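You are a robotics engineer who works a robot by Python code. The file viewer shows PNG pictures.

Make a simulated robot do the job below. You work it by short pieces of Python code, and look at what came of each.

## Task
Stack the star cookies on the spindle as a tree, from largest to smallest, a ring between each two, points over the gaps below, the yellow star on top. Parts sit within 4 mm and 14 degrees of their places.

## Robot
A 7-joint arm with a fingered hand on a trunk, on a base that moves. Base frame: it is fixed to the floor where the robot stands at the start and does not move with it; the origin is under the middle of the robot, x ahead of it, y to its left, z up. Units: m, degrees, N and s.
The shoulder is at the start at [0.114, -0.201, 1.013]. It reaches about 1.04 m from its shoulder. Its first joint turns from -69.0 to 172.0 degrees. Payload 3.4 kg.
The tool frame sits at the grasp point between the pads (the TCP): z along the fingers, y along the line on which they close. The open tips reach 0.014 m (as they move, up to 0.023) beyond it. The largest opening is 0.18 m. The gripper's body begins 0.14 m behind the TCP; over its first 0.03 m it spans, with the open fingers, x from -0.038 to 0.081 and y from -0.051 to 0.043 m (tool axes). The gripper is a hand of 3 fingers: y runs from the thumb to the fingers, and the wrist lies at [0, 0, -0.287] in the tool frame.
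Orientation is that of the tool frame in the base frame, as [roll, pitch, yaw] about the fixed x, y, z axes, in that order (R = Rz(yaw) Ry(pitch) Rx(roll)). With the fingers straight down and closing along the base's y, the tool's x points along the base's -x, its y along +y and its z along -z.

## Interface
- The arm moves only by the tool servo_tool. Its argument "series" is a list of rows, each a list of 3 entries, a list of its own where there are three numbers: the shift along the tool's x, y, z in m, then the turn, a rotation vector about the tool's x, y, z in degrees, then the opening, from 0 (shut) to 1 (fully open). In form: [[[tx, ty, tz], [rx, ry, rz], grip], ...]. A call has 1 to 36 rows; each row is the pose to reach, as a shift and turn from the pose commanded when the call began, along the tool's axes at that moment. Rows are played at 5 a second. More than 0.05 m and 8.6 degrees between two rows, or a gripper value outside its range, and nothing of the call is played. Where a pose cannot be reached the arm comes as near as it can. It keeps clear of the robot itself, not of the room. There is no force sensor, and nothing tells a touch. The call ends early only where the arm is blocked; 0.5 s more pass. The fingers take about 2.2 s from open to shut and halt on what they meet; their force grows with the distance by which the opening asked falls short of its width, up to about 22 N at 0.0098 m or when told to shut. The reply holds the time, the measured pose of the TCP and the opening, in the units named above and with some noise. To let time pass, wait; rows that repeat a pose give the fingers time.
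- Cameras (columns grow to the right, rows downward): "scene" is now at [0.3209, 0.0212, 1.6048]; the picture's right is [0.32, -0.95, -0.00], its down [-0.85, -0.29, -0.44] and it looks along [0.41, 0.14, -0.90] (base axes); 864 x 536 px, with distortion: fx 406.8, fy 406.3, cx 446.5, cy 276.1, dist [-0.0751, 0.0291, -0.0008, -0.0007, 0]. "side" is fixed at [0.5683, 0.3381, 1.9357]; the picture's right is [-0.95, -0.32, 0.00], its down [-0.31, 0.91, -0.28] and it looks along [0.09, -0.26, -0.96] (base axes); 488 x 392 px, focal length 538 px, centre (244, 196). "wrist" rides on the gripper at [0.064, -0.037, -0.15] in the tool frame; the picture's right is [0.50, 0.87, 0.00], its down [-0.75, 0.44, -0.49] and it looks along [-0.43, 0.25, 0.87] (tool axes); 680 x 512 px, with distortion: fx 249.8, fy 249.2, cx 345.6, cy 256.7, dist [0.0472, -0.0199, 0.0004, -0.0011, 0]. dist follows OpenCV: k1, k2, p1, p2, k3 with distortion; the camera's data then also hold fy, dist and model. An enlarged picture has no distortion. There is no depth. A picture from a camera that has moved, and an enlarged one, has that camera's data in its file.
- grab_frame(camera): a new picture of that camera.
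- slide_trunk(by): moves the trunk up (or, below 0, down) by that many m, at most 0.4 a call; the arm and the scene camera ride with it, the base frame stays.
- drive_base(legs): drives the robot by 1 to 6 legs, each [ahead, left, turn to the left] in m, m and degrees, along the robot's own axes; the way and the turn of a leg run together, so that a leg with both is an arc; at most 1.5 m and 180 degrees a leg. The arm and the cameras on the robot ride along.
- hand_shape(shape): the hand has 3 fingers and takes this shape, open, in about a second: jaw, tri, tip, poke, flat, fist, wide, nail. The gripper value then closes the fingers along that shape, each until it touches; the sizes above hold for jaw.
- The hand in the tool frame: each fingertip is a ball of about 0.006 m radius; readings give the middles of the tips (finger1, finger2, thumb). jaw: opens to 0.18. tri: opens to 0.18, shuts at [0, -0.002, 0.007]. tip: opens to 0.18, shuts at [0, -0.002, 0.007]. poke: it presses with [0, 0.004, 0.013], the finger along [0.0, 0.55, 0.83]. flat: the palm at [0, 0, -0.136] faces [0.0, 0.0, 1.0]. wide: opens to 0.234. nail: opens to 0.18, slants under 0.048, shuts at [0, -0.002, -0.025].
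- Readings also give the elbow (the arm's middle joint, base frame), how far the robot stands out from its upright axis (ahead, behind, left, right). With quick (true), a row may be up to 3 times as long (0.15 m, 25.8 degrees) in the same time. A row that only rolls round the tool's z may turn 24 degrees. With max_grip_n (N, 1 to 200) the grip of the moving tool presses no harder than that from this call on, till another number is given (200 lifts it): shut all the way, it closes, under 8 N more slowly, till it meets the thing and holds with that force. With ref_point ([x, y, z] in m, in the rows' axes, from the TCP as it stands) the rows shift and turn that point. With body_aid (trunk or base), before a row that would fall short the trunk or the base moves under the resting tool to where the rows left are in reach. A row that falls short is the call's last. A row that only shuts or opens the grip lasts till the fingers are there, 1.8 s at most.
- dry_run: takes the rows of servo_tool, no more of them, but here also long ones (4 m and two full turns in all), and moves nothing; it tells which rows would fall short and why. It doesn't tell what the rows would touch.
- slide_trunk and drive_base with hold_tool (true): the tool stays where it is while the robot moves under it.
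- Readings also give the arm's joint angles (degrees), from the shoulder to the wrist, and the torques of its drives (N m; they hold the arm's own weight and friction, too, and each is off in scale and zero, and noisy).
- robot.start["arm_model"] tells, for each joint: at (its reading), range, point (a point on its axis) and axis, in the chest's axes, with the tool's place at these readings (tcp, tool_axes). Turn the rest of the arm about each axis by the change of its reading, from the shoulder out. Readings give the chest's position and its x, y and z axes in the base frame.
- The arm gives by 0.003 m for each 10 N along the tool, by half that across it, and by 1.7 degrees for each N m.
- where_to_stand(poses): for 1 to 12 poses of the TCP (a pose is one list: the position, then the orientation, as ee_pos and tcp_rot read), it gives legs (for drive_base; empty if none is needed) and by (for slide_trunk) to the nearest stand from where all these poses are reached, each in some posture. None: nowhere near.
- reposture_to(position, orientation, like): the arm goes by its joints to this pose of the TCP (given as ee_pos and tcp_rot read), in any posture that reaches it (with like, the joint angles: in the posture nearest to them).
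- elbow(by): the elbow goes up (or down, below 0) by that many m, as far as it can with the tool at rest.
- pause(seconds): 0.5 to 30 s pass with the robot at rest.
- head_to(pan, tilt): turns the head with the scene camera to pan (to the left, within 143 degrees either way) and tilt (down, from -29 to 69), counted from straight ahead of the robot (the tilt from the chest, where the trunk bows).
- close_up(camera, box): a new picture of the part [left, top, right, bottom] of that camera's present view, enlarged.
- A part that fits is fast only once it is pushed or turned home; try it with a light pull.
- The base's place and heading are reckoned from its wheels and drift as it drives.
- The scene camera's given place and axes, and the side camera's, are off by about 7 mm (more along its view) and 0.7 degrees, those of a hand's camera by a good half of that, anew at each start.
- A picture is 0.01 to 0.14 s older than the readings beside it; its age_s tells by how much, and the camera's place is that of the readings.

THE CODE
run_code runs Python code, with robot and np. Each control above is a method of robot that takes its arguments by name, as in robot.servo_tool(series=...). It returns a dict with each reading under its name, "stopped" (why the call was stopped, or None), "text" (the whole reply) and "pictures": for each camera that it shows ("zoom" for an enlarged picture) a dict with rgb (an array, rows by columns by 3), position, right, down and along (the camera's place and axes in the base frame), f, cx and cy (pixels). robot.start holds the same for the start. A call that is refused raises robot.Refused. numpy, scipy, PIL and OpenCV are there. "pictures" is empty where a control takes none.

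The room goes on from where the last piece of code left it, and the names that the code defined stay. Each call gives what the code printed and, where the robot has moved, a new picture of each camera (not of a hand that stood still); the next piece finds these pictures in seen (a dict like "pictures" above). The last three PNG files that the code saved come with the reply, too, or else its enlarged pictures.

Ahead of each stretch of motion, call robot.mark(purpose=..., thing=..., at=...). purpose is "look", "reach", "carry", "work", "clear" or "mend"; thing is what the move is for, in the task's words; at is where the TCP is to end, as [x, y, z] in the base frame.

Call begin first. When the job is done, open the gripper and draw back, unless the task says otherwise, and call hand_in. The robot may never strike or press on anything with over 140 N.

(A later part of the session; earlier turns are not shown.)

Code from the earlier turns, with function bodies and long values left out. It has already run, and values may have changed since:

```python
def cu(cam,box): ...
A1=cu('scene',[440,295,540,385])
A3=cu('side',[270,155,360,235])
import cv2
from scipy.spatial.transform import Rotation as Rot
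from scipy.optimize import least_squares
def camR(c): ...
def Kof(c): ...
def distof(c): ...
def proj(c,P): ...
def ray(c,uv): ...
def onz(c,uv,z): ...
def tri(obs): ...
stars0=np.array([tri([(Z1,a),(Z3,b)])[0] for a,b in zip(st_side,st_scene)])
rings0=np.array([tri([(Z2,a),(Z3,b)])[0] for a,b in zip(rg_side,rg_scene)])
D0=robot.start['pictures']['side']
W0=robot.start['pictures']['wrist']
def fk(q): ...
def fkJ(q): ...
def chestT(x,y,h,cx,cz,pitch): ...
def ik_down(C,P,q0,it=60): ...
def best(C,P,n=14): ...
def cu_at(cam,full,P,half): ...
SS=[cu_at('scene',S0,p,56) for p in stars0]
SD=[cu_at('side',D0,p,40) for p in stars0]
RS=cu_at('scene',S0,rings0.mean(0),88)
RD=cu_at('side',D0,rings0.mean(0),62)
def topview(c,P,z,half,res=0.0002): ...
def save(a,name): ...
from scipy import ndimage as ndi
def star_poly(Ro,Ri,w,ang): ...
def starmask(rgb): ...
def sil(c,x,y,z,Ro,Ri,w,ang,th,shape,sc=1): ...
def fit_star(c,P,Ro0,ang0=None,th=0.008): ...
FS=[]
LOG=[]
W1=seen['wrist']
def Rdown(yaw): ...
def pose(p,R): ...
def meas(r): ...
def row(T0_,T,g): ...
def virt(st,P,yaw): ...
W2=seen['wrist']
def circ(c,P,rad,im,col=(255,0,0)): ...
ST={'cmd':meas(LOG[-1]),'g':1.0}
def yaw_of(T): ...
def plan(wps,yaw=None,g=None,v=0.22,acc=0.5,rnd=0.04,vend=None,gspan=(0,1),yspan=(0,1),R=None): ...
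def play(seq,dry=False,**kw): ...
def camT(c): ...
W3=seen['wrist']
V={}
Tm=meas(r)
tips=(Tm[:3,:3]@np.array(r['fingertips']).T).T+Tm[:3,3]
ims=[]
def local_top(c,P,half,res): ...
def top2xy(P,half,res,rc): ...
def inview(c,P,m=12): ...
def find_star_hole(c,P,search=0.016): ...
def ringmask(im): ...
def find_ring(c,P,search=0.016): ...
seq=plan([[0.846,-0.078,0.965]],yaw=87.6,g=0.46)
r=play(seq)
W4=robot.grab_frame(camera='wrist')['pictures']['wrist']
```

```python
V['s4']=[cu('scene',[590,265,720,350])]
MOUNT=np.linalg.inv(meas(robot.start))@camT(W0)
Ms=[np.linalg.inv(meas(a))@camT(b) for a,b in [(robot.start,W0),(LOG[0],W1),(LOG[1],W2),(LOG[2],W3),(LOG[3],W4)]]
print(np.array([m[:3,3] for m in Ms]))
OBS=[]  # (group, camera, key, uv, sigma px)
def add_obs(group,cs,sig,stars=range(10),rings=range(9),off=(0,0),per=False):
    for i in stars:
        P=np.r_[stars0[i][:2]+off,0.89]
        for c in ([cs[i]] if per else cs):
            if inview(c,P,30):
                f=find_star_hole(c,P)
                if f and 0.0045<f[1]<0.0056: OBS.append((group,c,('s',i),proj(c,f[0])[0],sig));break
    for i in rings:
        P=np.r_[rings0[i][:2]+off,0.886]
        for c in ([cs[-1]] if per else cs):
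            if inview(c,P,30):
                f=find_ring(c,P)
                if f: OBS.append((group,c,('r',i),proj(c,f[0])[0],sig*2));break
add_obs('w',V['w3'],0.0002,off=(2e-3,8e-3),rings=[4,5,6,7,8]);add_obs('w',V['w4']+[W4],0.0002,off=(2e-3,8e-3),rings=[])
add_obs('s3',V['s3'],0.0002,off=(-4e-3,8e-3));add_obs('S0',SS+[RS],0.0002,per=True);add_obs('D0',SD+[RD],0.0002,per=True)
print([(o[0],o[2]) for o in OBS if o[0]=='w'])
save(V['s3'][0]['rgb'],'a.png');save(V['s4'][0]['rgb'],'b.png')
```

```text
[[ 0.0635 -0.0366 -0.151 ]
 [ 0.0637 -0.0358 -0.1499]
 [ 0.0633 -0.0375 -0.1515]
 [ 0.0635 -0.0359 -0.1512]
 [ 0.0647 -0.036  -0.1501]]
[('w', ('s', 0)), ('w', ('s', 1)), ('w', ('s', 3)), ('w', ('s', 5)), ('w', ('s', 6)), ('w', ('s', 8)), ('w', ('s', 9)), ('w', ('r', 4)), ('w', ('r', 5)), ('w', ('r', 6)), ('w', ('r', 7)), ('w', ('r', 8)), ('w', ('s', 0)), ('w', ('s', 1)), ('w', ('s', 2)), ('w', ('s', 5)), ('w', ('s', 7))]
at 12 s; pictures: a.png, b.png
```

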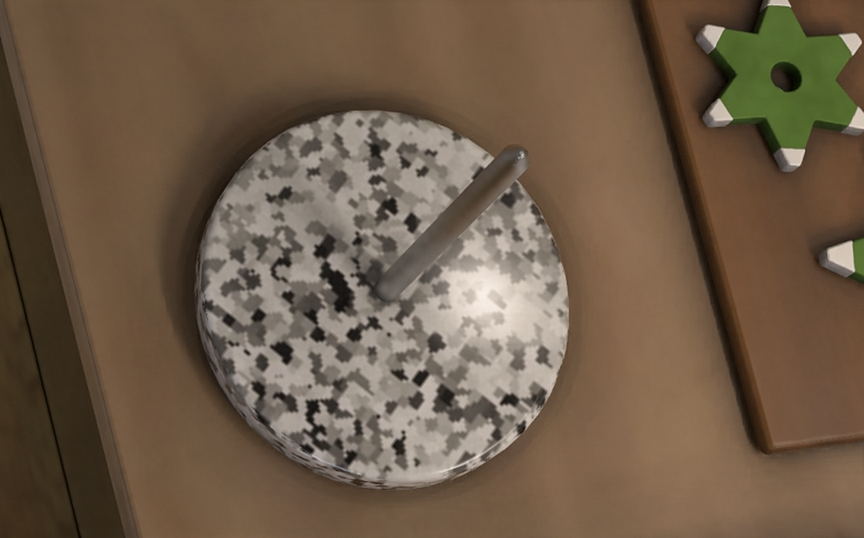

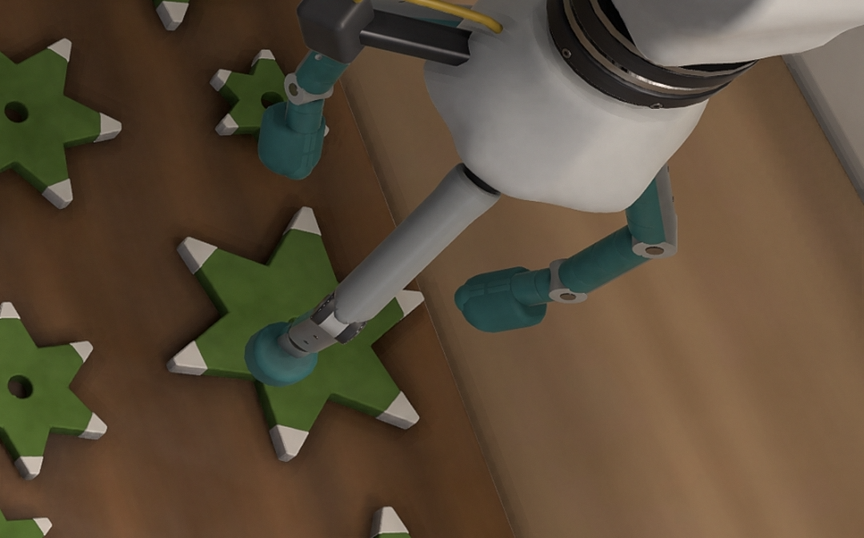

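```python
def crop(c,uv,h=40,k=5):
    im=c['rgb'];M=np.array([[k,0,(h-uv[0])*k],[0,k,(h-uv[1])*k]],float)
    o=cv2.warpAffine(np.ascontiguousarray(im),M,(2*h*k,2*h*k),flags=cv2.INTER_CUBIC)
    cv2.drawMarker(o,(h*k,h*k),(255,0,0),cv2.MARKER_CROSS,14,1);return o
spo=[('S0',A1,(498,134),(427,332)),('D0',A3,(298,66),(239,205)),('s3',V['s3'][0],(513,161),(388,290)),('w',V['w3'][0],(113,319),(380,286))]
rows_=[]
for j in (2,3):
    ims=[]
    for o in spo:
        im=crop(o[1],o[j],36,5);P=np.array([0.532,0.015,1.068 if j==2 else 0.898])
        rad=0.004*o[1]['f']/((P-o[1]['position'])@o[1]['along'])*5
        cv2.circle(im,(180,180),int(rad),(255,0,0),1);ims.append(im)
    rows_.append(np.hstack(ims))
save(np.vstack(rows_),'a.png')
```

```text
at 12 s; pictures: a.png
```

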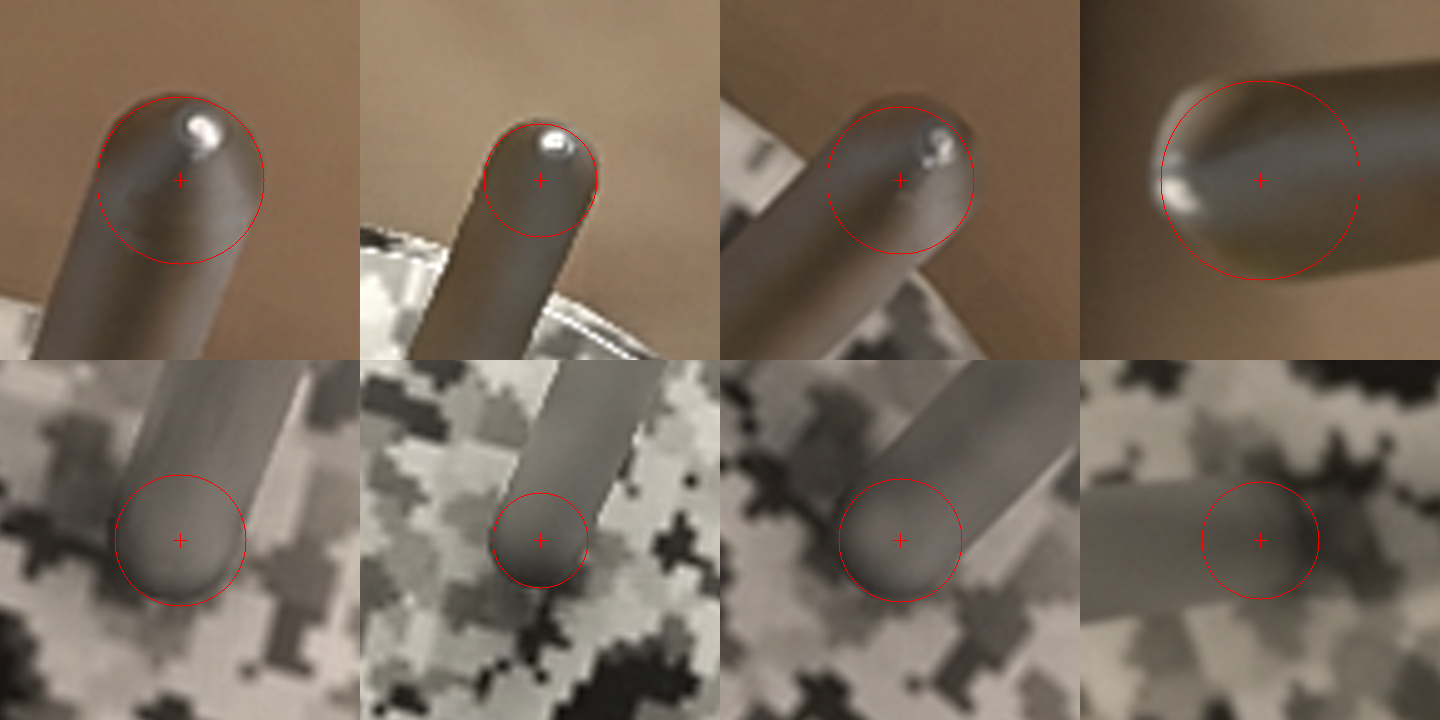

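```python
spo=[('S0',A1,(498,133.5),(427,331.5)),('D0',A3,(298,65.5),(239,205)),('s3',V['s3'][0],(514,159.5),(388,290)),('w',V['w3'][0],(113,318.5),(377,286))]
for g_,c,t,b in spo:
    OBS.append((g_,c,('tip',0),np.array(t,float),0.0005));OBS.append((g_,c,('foot',0),np.array(b,float),0.0005))
def corr(c,d):
    T=camT(c)@pose(d[:3],Rot.from_rotvec(d[3:]).as_matrix());o=dict(c)
    o['position']=T[:3,3];o['right'],o['down'],o['along']=T[:3,0],T[:3,1],T[:3,2];return o
def BA(OBS,verbose=True,extra=None):
    groups=sorted({o[0] for o in OBS});gi={g:i for i,g in enumerate(groups)};ng=len(groups)
    x0=np.r_[np.zeros(6*ng),stars0[:,:2].ravel(),rings0[:,:2].ravel(),0.89,0.886,0.532,0.015,1.068,0.898]
    def unpack(x):
        D=x[:6*ng].reshape(ng,6);y=x[6*ng:];P={}
        for i in range(10):P[('s',i)]=np.r_[y[2*i:2*i+2],y[38]]
        for i in range(9):P[('r',i)]=np.r_[y[20+2*i:22+2*i],y[39]]
        P[('tip',0)]=y[40:43];P[('foot',0)]=np.r_[y[40:42],y[43]];return D,P
    pre=[(gi[o[0]],camT(o[1]),ray(o[1],o[3])[0]@camR(o[1]).T,o[2],o[4]) for o in OBS]
    def res(x):
        D,P=unpack(x);E=[pose(d[:3],Rot.from_rotvec(d[3:]).as_matrix()) for d in D];out=[]
        for g,T,d,k,s in pre:
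            T=T@E[g];q=T[:3,:3].T@(P[k]-T[:3,3]);out.append((q[:2]-d[:2]/d[2]*q[2])/s)
        for g in groups:
            sg=(0.004,0.007) if g=='w' else (0.007,0.012) if g.startswith('s') else (0.012,0.015)
            out.append(np.r_[D[gi[g]][:3]/sg[0],D[gi[g]][3:]/sg[1]])
        if extra: out.append(extra(dict(zip(groups,D)),P))
        return np.concatenate(out)
    f=least_squares(res,x0,loss='soft_l1',f_scale=2.0,x_scale=0.001);D,P=unpack(f.x)
    cov=np.linalg.inv(f.jac.T@f.jac);sd=np.sqrt(np.diag(cov))
    if verbose:
        for g in groups:
            rr=np.array([f.fun[2*i:2*i+2]*o[4] for i,o in enumerate(OBS) if o[0]==g])
            print(g,'mm',np.round(D[gi[g]][:3]*1e3,1),'deg',np.round(np.degrees(D[gi[g]][3:]),2),'sd',np.round(sd[6*gi[g]:6*gi[g]+3]*1e3,1),'rms mm',round(np.sqrt((rr**2).mean())*1e3,2))
        print('zs,zr,spindle',f.x[-6:],sd[-6:]*1e3)
        print([ (o[2],np.round(f.fun[2*i:2*i+2]*o[4]*1e3,1).tolist()) for i,o in enumerate(OBS) if o[0]=='w'])
    return dict(zip(groups,D)),P
CD,PP=BA(OBS)
for k,v in PP.items(): print(k,v)
```

```text
D0 mm [-2.4  2.9 -3.5] deg [-0.01 -0.17  0.21] sd [3.4 3.2 3.7] rms mm 0.11
S0 mm [ 2.2  2.2 -1.5] deg [-0.01  0.11 -0.49] sd [1.8 2.2 3.1] rms mm 0.1
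s3 mm [ 3.5  2.2 -2.7] deg [-0.    0.27  0.02] sd [2.3 2.8 3.3] rms mm 0.11
w mm [-2.5 -1.1  0.2] deg [ 0.1  -0.47 -0.05] sd [1.3 2.3 3. ] rms mm 0.11
zs,zr,spindle [0.8744 0.8701 0.5366 0.0068 1.0538 0.8768] [3.5101 3.841  1.0335 0.847  3.5512 3.7277]
[(('s', 0), [0.0, 0.1]), (('s', 1), [-0.0, 0.1]), (('s', 3), [0.1, 0.0]), (('s', 5), [-0.0, 0.0]), (('s', 6), [0.0, -0.1]), (('s', 8), [0.0, -0.0]), (('s', 9), [-0.0, -0.1]), (('r', 4), [-0.0, 0.4]), (('r', 5), [-0.0, -0.1]), (('r', 6), [-0.1, -0.0]), (('r', 7), [0.0, -0.1]), (('r', 8), [-0.1, -0.1]), (('s', 0), [-0.1, -0.1]), (('s', 1), [-0.1, -0.1]), (('s', 2), [0.1, 0.1]), (('s', 5), [-0.0, -0.0]), (('s', 7), [0.1, 0.0]), (('tip', 0), [-0.0, 0.2]), (('foot', 0), [0.1, -0.3])]
('s', 0) [ 0.8572 -0.0902  0.8744]
('s', 1) [ 0.7746 -0.1958  0.8744]
('s', 2) [0.9884 0.0583 0.8744]
('s', 3) [0.8608 0.0564 0.8744]
('s', 4) [ 0.6708 -0.1252  0.8744]
('s', 5) [ 0.754  -0.0174  0.8744]
('s', 6) [0.8966 0.1542 0.8744]
('s', 7) [ 0.6852 -0.0486  0.8744]
('s', 8) [ 0.943  -0.0248  0.8744]
('s', 9) [0.7704 0.0573 0.8744]
('r', 0) [0.7589 0.2303 0.8701]
('r', 1) [0.7228 0.2596 0.8701]
('r', 2) [0.6869 0.2887 0.8701]
('r', 3) [0.6936 0.2238 0.8701]
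('r', 4) [0.6576 0.2529 0.8701]
('r', 5) [0.6646 0.188  0.8701]
('r', 6) [0.6288 0.2171 0.8701]
('r', 7) [0.6356 0.1522 0.8701]
('r', 8) [0.5998 0.1813 0.8701]
('tip', 0) [0.5366 0.0068 1.0538]
('foot', 0) [0.5366 0.0068 0.8768]
at 12 s; pictures: none, as the robot has not moved
```

```python
MOUNT=np.eye(4);MOUNT[:3,3]=np.mean([m[:3,3] for m in Ms],0);MOUNT[:3,:3]=Rot.from_matrix([m[:3,:3] for m in Ms]).mean().as_matrix()
print(MOUNT)
def toolT(c): return camT(c)@np.linalg.inv(MOUNT)
T4=toolT(W4);tl=np.array(LOG[3]['fingertips']);tips=(T4[:3,:3]@tl.T).T+T4[:3,3];print(T4[:3,3])
FW=[cu_at('wrist',W4,p,56) for p in tips];S4=seen['scene'];FS4=cu_at('scene',S4,tips.mean(0),72);FD4=cu_at('side',D0,tips.mean(0),46)
rows_=[]
for cs,g_ in (([corr(c,CD['w']) for c in FW],'w'),([corr(FS4,CD['s3'])]*3,'s'),([corr(FD4,CD['D0'])]*3,'d')):
    ims=[]
    for c,p in zip(cs,tips):
        k=c['f']/((p-c['position'])@c['along']);z=400/(0.04*k);uv=proj(c,p)[0]
        M=np.array([[z,0,200-uv[0]*z],[0,z,200-uv[1]*z]])
        o=cv2.warpAffine(np.ascontiguousarray(c['rgb']),M,(400,400),flags=cv2.INTER_CUBIC)
        o=np.clip(o*1.5,0,255).astype(np.uint8)
        cv2.circle(o,(200,200),60,(255,0,0),1);ims.append(o)
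    rows_.append(np.hstack(ims))
save(np.vstack(rows_),'a.png')
```

```text
[[ 0.4998 -0.7539 -0.4264  0.0638]
 [ 0.8661  0.4354  0.2456 -0.0364]
 [ 0.0005 -0.492   0.8706 -0.1507]
 [ 0.      0.      0.      1.    ]]
[ 0.8435 -0.0808  0.9673]
at 12 s; pictures: a.png
```

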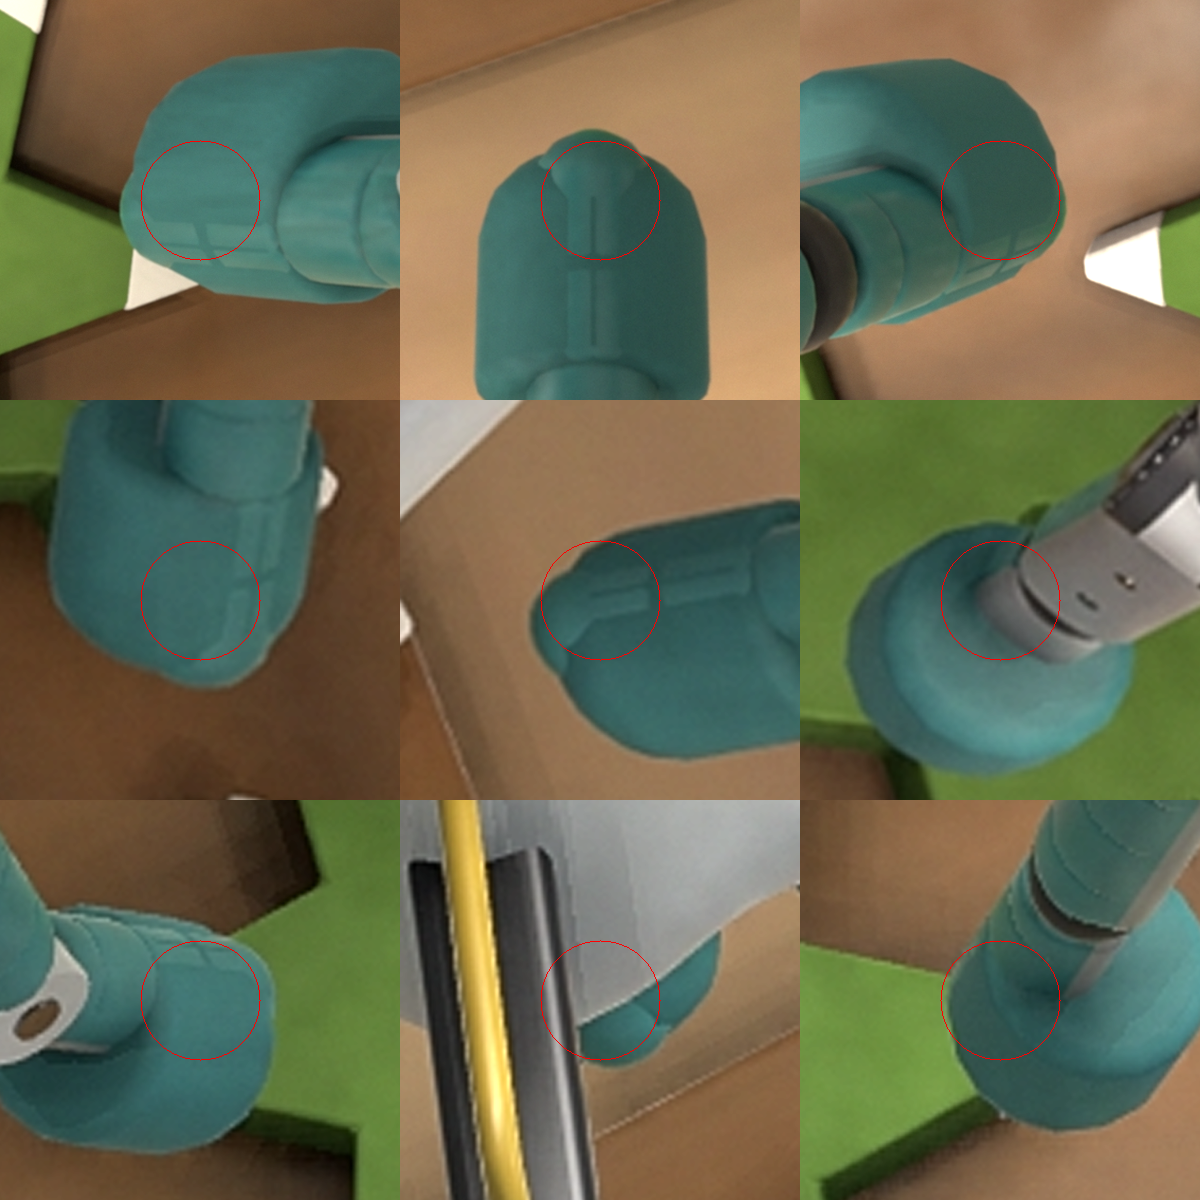

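```python
ZS=PP[('s',0)][2]
SA=[];SR=[]
for i in range(10):
    a,e=fit_star(corr(SS[i],CD['S0']),PP[('s',i)],0.0575-0.004*i,ang0=FS[i][4]);SA.append(a[4]);SR.append(a[2:4]/1e3);print(i,np.round(a,1),np.round(PP[('s',i)][:2]*1e3,1))
def here():
    c=robot.grab_frame(camera='wrist')['pictures']['wrist'];ST['W']=c;return toolT(c)
def rebase():
    T=here();ST['cmd'][:3,3]=T[:3,3];return T
def show(T): return f"{np.round(T[:3,3],4)} yaw {yaw_of(T):.1f} tilt {np.round(np.degrees(T[:2,2]),2)}"
print(show(rebase()))
P=PP[('s',0)]
yaw=SA[0]+60
seq=plan([[P[0],P[1],0.925],[P[0],P[1],0.888]],yaw=yaw,v=0.12,acc=0.25,rnd=0.02,yspan=(0,0.5))
r=play(seq);print(show(here()))
a=cu('wrist',[235,150,465,340]);b=cu_at('scene',S4,P,60);save(a['rgb'],'a.png');save(b['rgb'],'b.png')
```

```text
0 [857.2 -90.2  57.8  29.3  27.7   6.8] [857.2 -90.2]
1 [ 774.7 -196.    53.5   27.1   44.1    7.7] [ 774.6 -195.8]
2 [988.5  58.3  49.8  25.4  36.8   7.3] [988.4  58.3]
3 [861.   56.5  45.6  23.2   3.8   7.9] [860.8  56.4]
4 [ 670.8 -125.2   41.9   21.8    8.3    7. ] [ 670.8 -125.2]
5 [754.  -17.4  37.6  19.9  42.7   7.1] [754.  -17.4]
6 [896.7 154.3  33.9  17.8  50.5   7.6] [896.6 154.2]
7 [685.3 -48.6  29.7  16.1  39.6   7.8] [685.2 -48.6]
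8 [943.1 -24.9  25.7  14.1  38.1   7.7] [943.  -24.8]
9 [770.5  57.4  21.9  12.4  18.3   7.1] [770.4  57.3]
[ 0.8435 -0.0808  0.9673] yaw 87.7 tilt [-0.08 -0.16]
t=13.6 rows=6 pos=[0.8579, -0.0886, 0.8878] rot=[-180.0, 0.1, 87.8] err mm=[ 0.7  1.6 -0.2] deg=[-0.1   0.    0.14] gap=0.0816 stopped=None
   tips [[0.0411, 0.0234, 0.0078], [-0.0406, 0.0227, 0.007], [0.0001, -0.0473, 0.0072]] q [90.3, 57.8, -102.5, 80.9, -88.9, 76.8, -130.3] tq [21.32, -0.14, 10.02, 0.44, 0.76, -0.09, -0.03] elbow [0.6421, -0.3595, 1.2592] chest [0.2097, -0.0044, 1.2714]
[ 0.8566 -0.0872  0.8868] yaw 87.8 tilt [ 0.02 -0.24]
at 14 s; pictures: scene, wrist, side, a.png, b.png
```

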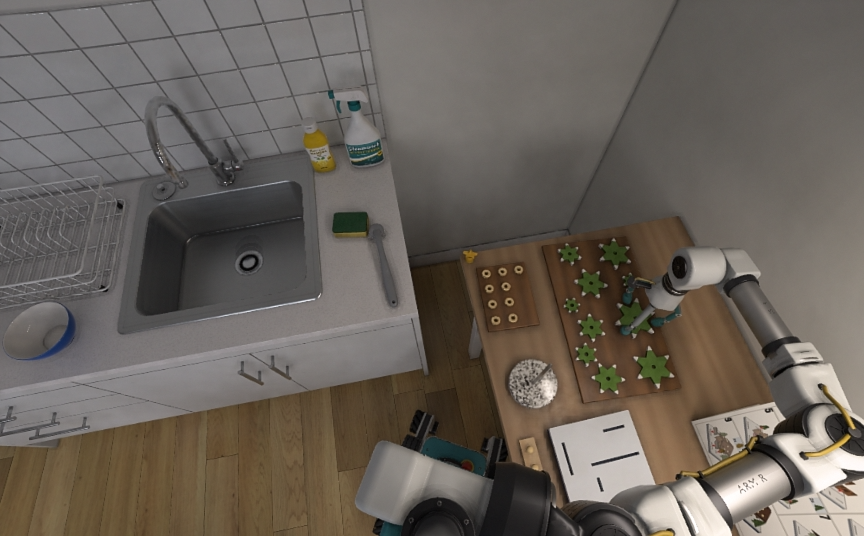

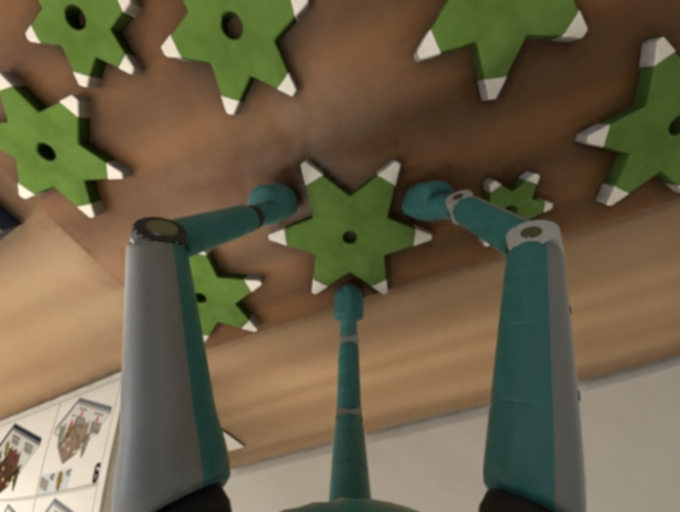

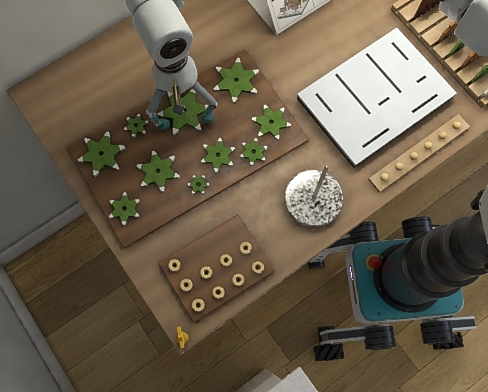

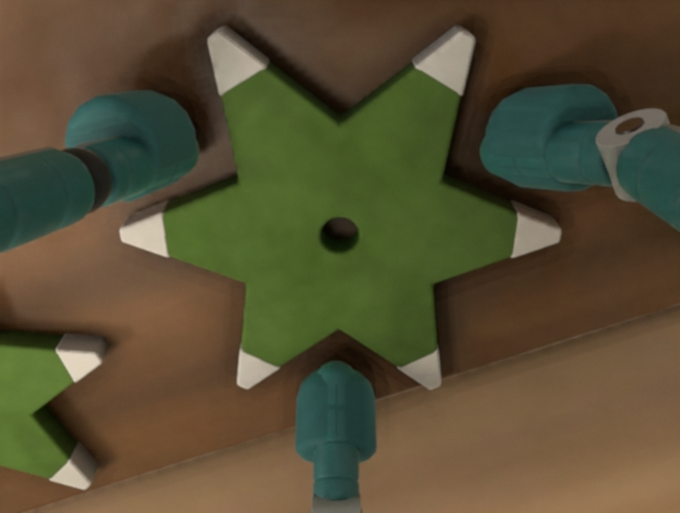

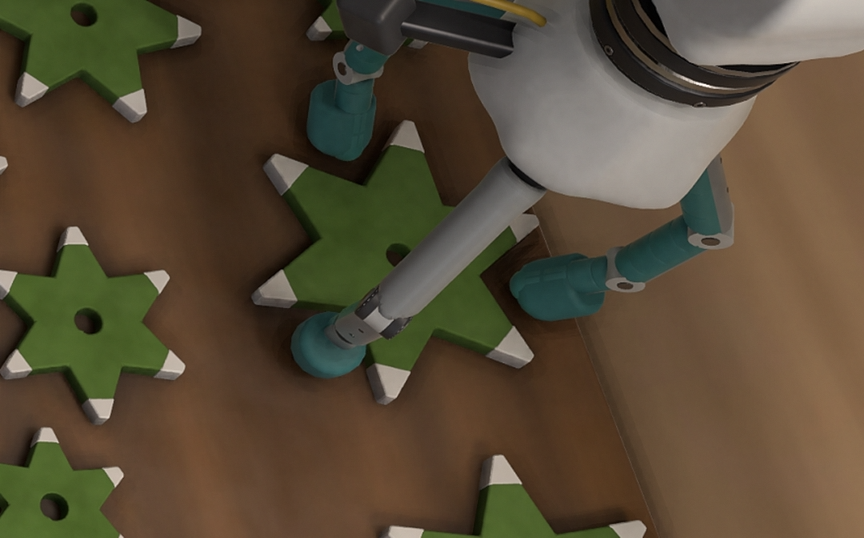

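```python
print(show(toolT(a)),show(here()),show(toolT(seen['wrist'])))
W5=ST['W']
V['w5']=[cu('wrist',[235,150,465,340]),cu('wrist',[10,0,290,220]),cu('wrist',[170,240,300,345])]
for i in (0,1,4,5,7):
    for c in V['w5']:
        c=corr(c,CD['w']);P=PP[('s',i)]
        if inview(c,P,20):
            f=find_star_hole(c,P,0.006)
            if f: print(i,(f[0]-P)*1e3,f[1]);break
```

```text
[ 0.8566 -0.0872  0.8868] yaw 87.8 tilt [ 0.02 -0.24] [ 0.8566 -0.0872  0.8868] yaw 87.8 tilt [ 0.02 -0.24] [ 0.8566 -0.0872  0.8868] yaw 87.8 tilt [ 0.02 -0.24]
0 [-0.6998  1.5647  0.    ] 0.005143549553628078
1 [0.3956 2.0817 0.    ] 0.004626209647188762
4 [-0.1749  1.5259  0.    ] 0.0051409954832682975
5 [-0.3805  1.2498  0.    ] 0.005173417845930058
7 [-0.46    1.3085  0.    ] 0.005098752802073529
at 14 s; pictures: 113_zoom.png, 114_zoom.png, 115_zoom.png
```

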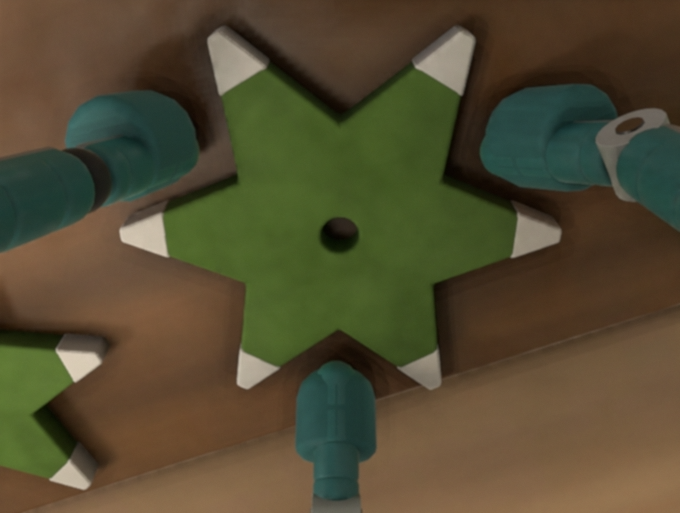

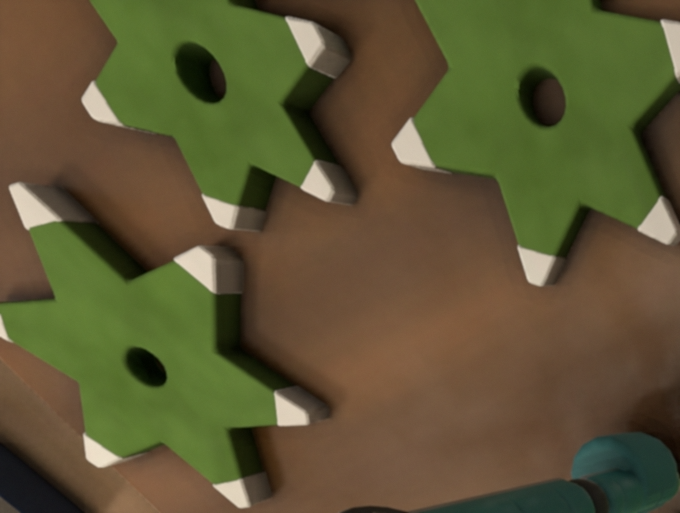

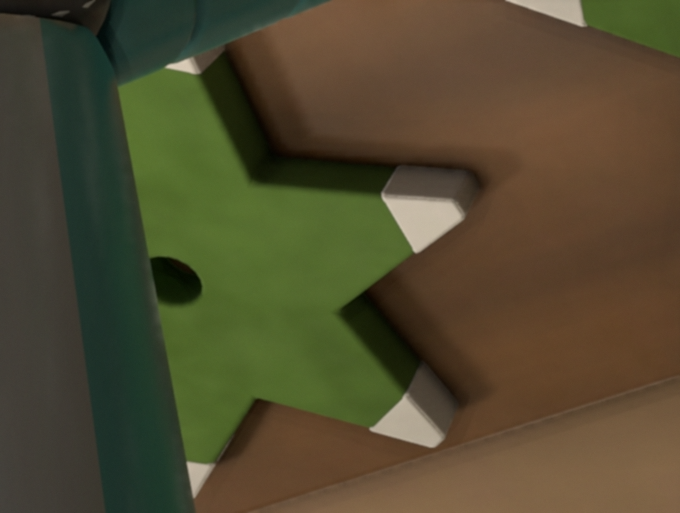

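```python
p=ST['cmd'][:3,3]+[0,-0.0012,-0.008]
r=play(plan([p],v=0.03,acc=0.1));print(show(here()))
a=cu('wrist',[235,150,465,340]);b=cu_at('scene',S4,PP[('s',0)],60);save(a['rgb'],'a.png');save(b['rgb'],'b.png')
V['w6']=[a,cu('wrist',[10,0,290,220])]
for i in (0,4,5,7):
    for c in V['w6']:
        c=corr(c,CD['w']);P=PP[('s',i)]
        if inview(c,P,20):
            f=find_star_hole(c,P,0.006)
            if f: print(i,(f[0]-P)*1e3,f[1]);break
save(a['rgb'],'a.png');save(b['rgb'],'b.png')
```

```text
t=14.5 rows=3 pos=[0.8577, -0.0893, 0.8843] rot=[179.6, -0.1, 87.8] err mm=[0.5 2.1 4.3] deg=[ 0.08 -0.4   0.14] gap=0.0814 stopped=None
   tips [[0.0415, 0.0238, 0.0068], [-0.0405, 0.0233, 0.0071], [0.0001, -0.0473, 0.0072]] q [89.7, 58.0, -102.4, 80.9, -89.1, 76.0, -130.6] tq [16.66, 0.02, 6.83, -0.31, 0.23, 0.16, -0.06] elbow [0.6428, -0.3644, 1.2578] chest [0.2093, -0.0046, 1.2722]
[ 0.8589 -0.0891  0.8833] yaw 87.8 tilt [0.39 0.05]
0 [1.8252 1.0079 0.    ] 0.0051463891155202985
4 [2.2742 0.9965 0.    ] 0.005154400636730403
5 [1.924  0.7927 0.    ] 0.005168859530031411
7 [1.8567 0.7909 0.    ] 0.0051036084489705195
at 15 s; pictures: scene, wrist, side, a.png, b.png
```

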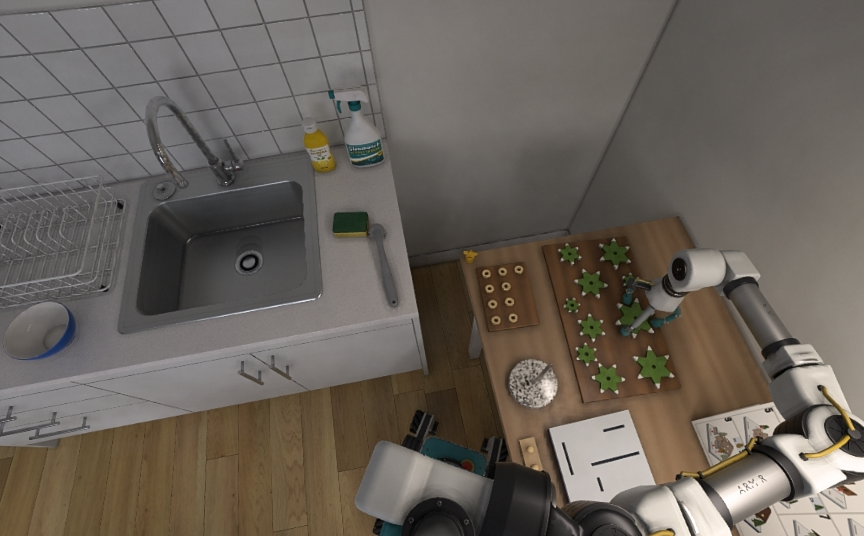

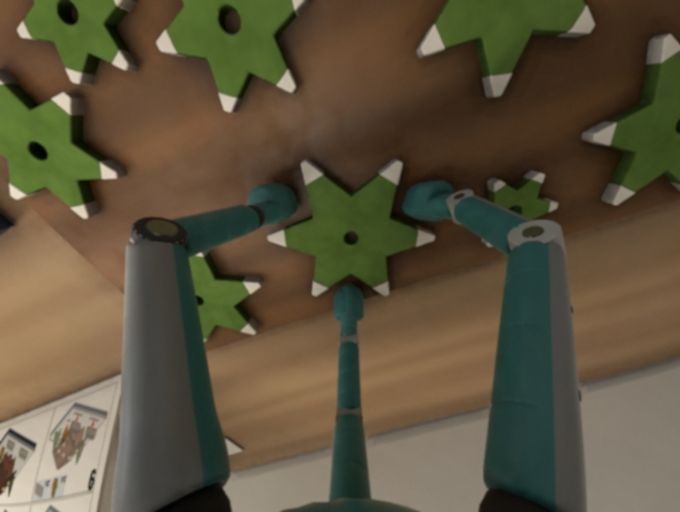

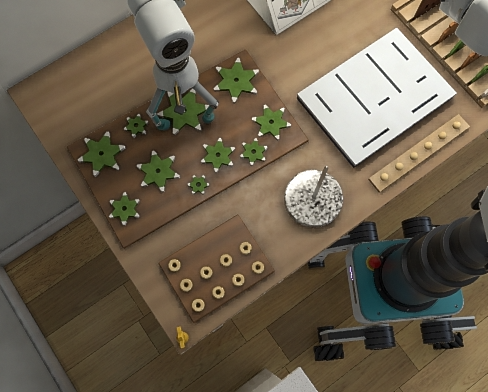

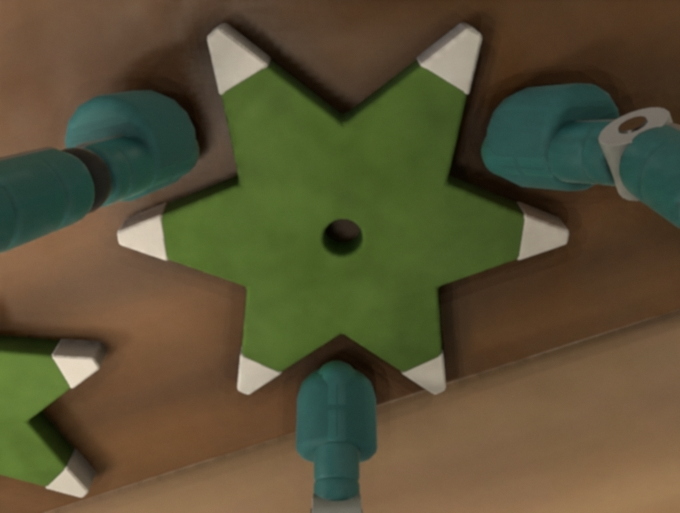

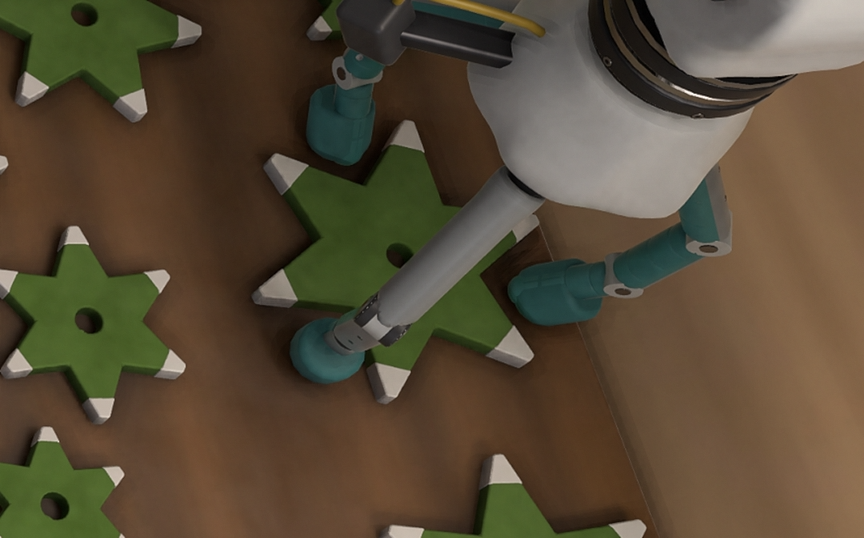

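```python
T=ST['cmd'].copy();T[2,3]+=0.004
r=play([(T,0.46),(T,0.0)],max_grip_n=8);print(show(here()))
a=cu('wrist',[235,150,465,340]);b=cu_at('scene',S4,PP[('s',0)],60);save(a['rgb'],'a.png');save(b['rgb'],'b.png')
```

```text
t=15.5 rows=2 pos=[0.8576, -0.0898, 0.8846] rot=[179.9, 0.1, 87.8] err mm=[0.4 1.6 0.6] deg=[-0.1  -0.1   0.14] gap=0.0652 stopped=None
   tips [[0.0359, 0.0211, 0.0071], [-0.0334, 0.0195, 0.0074], [-0.0003, -0.0372, 0.007]] q [89.8, 58.0, -102.4, 80.8, -89.0, 76.3, -130.6] tq [20.93, -0.22, 8.95, 0.47, 0.63, 0.29, -0.01] elbow [0.6428, -0.3644, 1.2578] chest [0.211, -0.0043, 1.2708]
[ 0.8573 -0.0897  0.8839] yaw 87.7 tilt [ 0.11 -0.06]
at 15 s; pictures: scene, wrist, side, a.png, b.png
```

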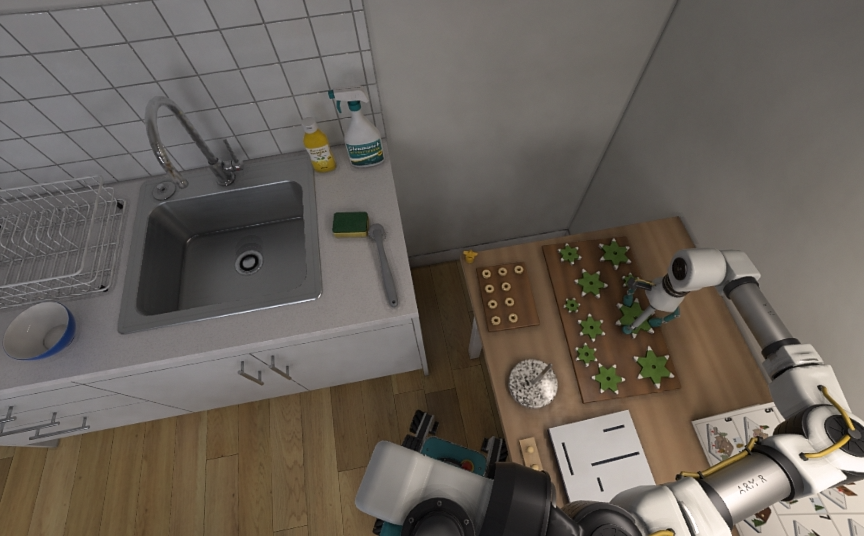

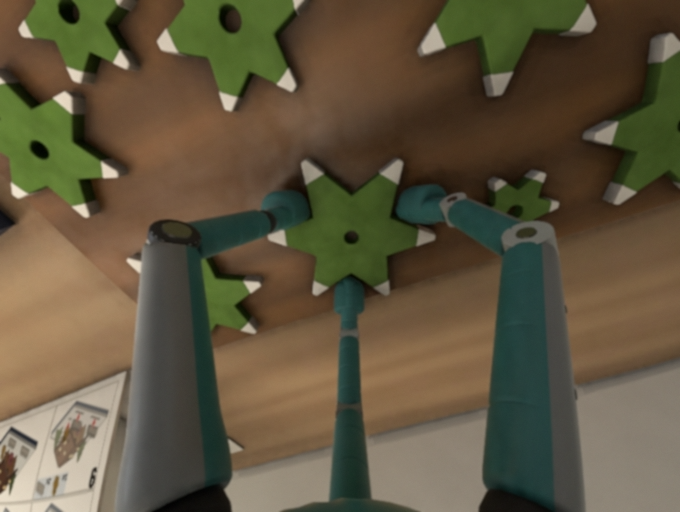

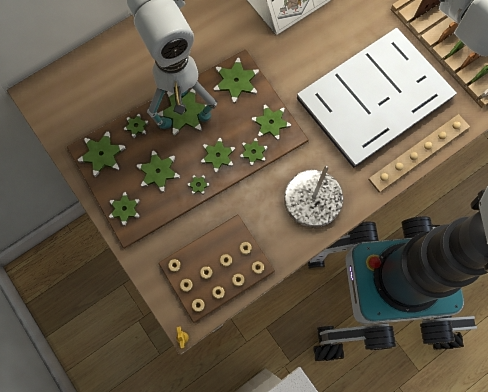

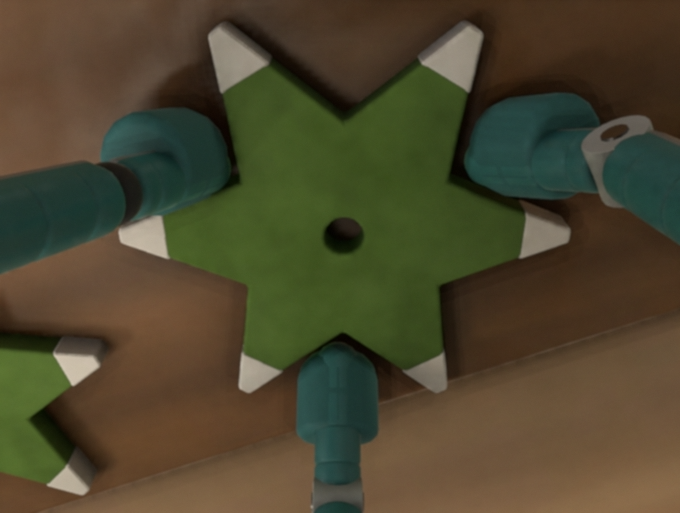

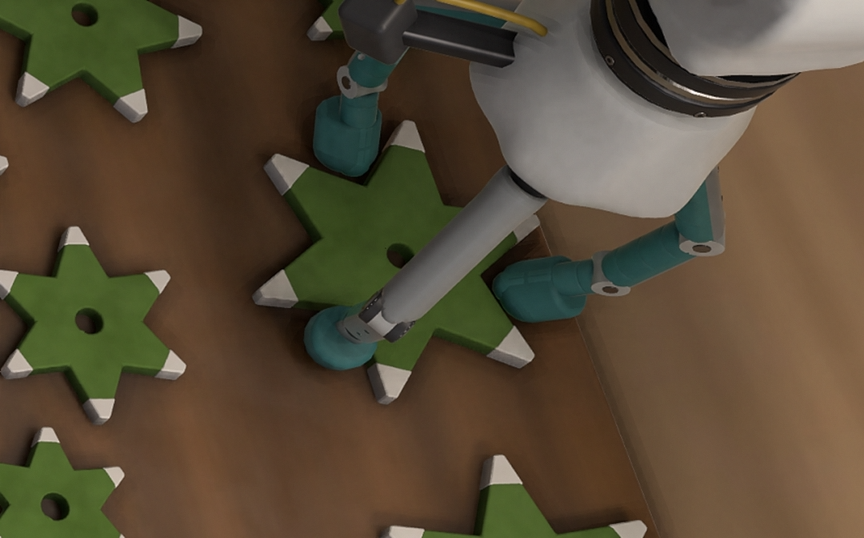

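```python
ims=[cu('wrist',[265,175,345,245]),cu('wrist',[365,170,445,240]),cu('wrist',[310,255,390,325]),cu_at('scene',S4,PP[('s',0)],36)]
br=lambda im,k=1.6:np.clip(im*k,0,255)
save(br(np.hstack([ims[0]['rgb'][:,100:600],ims[1]['rgb'][:,80:580],ims[2]['rgb'][:,100:600]])),'a.png');save(br(ims[3]['rgb']),'b.png')
```

```text
at 15 s; pictures: a.png, b.png
```

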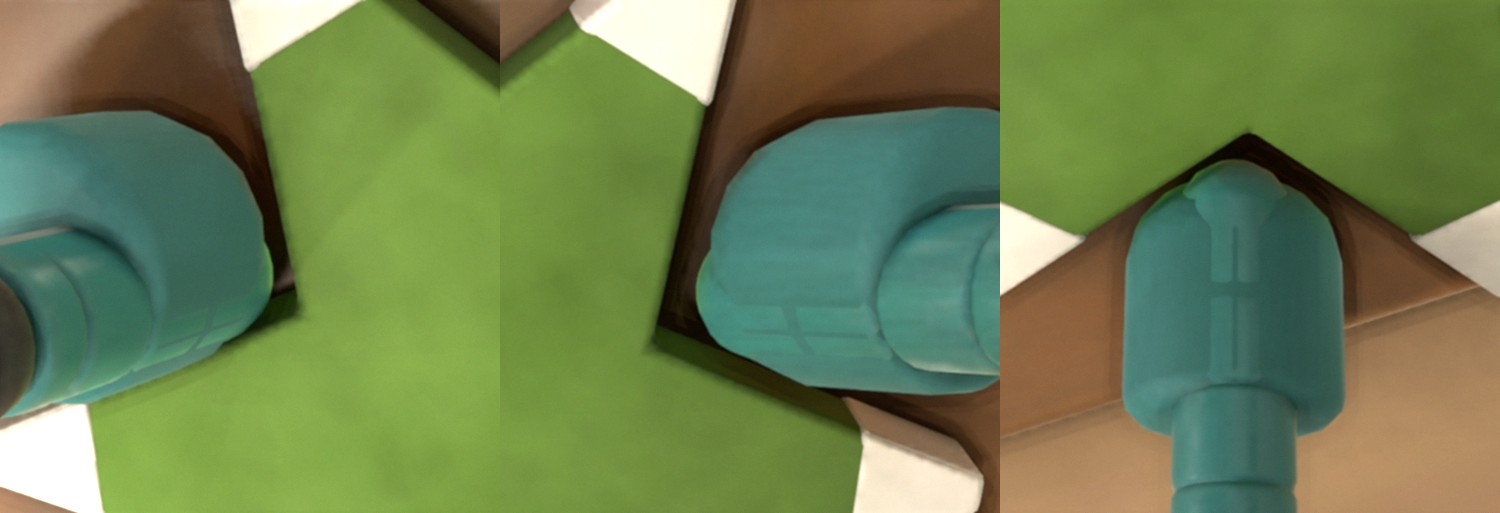

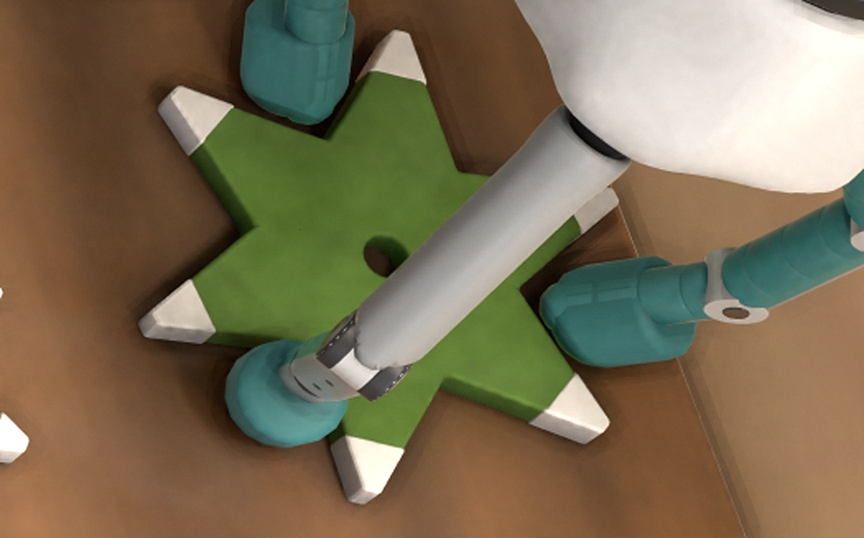

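```python
T=ST['cmd'].copy();T[2,3]+=0.0015
r=play([(T,0.0),(T,0.0),(T,0.0)]);print(show(here()))
ims=[cu('wrist',[265,175,345,245]),cu('wrist',[365,170,445,240]),cu('wrist',[310,255,390,325]),cu_at('scene',S4,PP[('s',0)],36)]
save(br(np.hstack([ims[0]['rgb'][:,100:600],ims[1]['rgb'][:,80:580],ims[2]['rgb'][:,100:600]])),'a.png');save(br(ims[3]['rgb']),'b.png')
```

```text
t=16.6 rows=3 pos=[0.858, -0.0906, 0.8858] rot=[180.0, 0.2, 87.8] err mm=[0.8 0.8 0.3] deg=[-0.2   0.01  0.14] gap=0.0594 stopped=None
   tips [[0.0323, 0.0191, 0.0076], [-0.0306, 0.0188, 0.0071], [0.0, -0.0347, 0.0066]] q [90.0, 58.0, -102.4, 80.9, -89.0, 76.6, -130.6] tq [22.34, -0.57, 9.88, 0.46, 0.85, 0.03, -0.02] elbow [0.6413, -0.3632, 1.2637] chest [0.2115, -0.0045, 1.2708]
[ 0.8566 -0.0902  0.8858] yaw 87.9 tilt [ 0.03 -0.25]
at 17 s; pictures: scene, wrist, side, a.png, b.png
```

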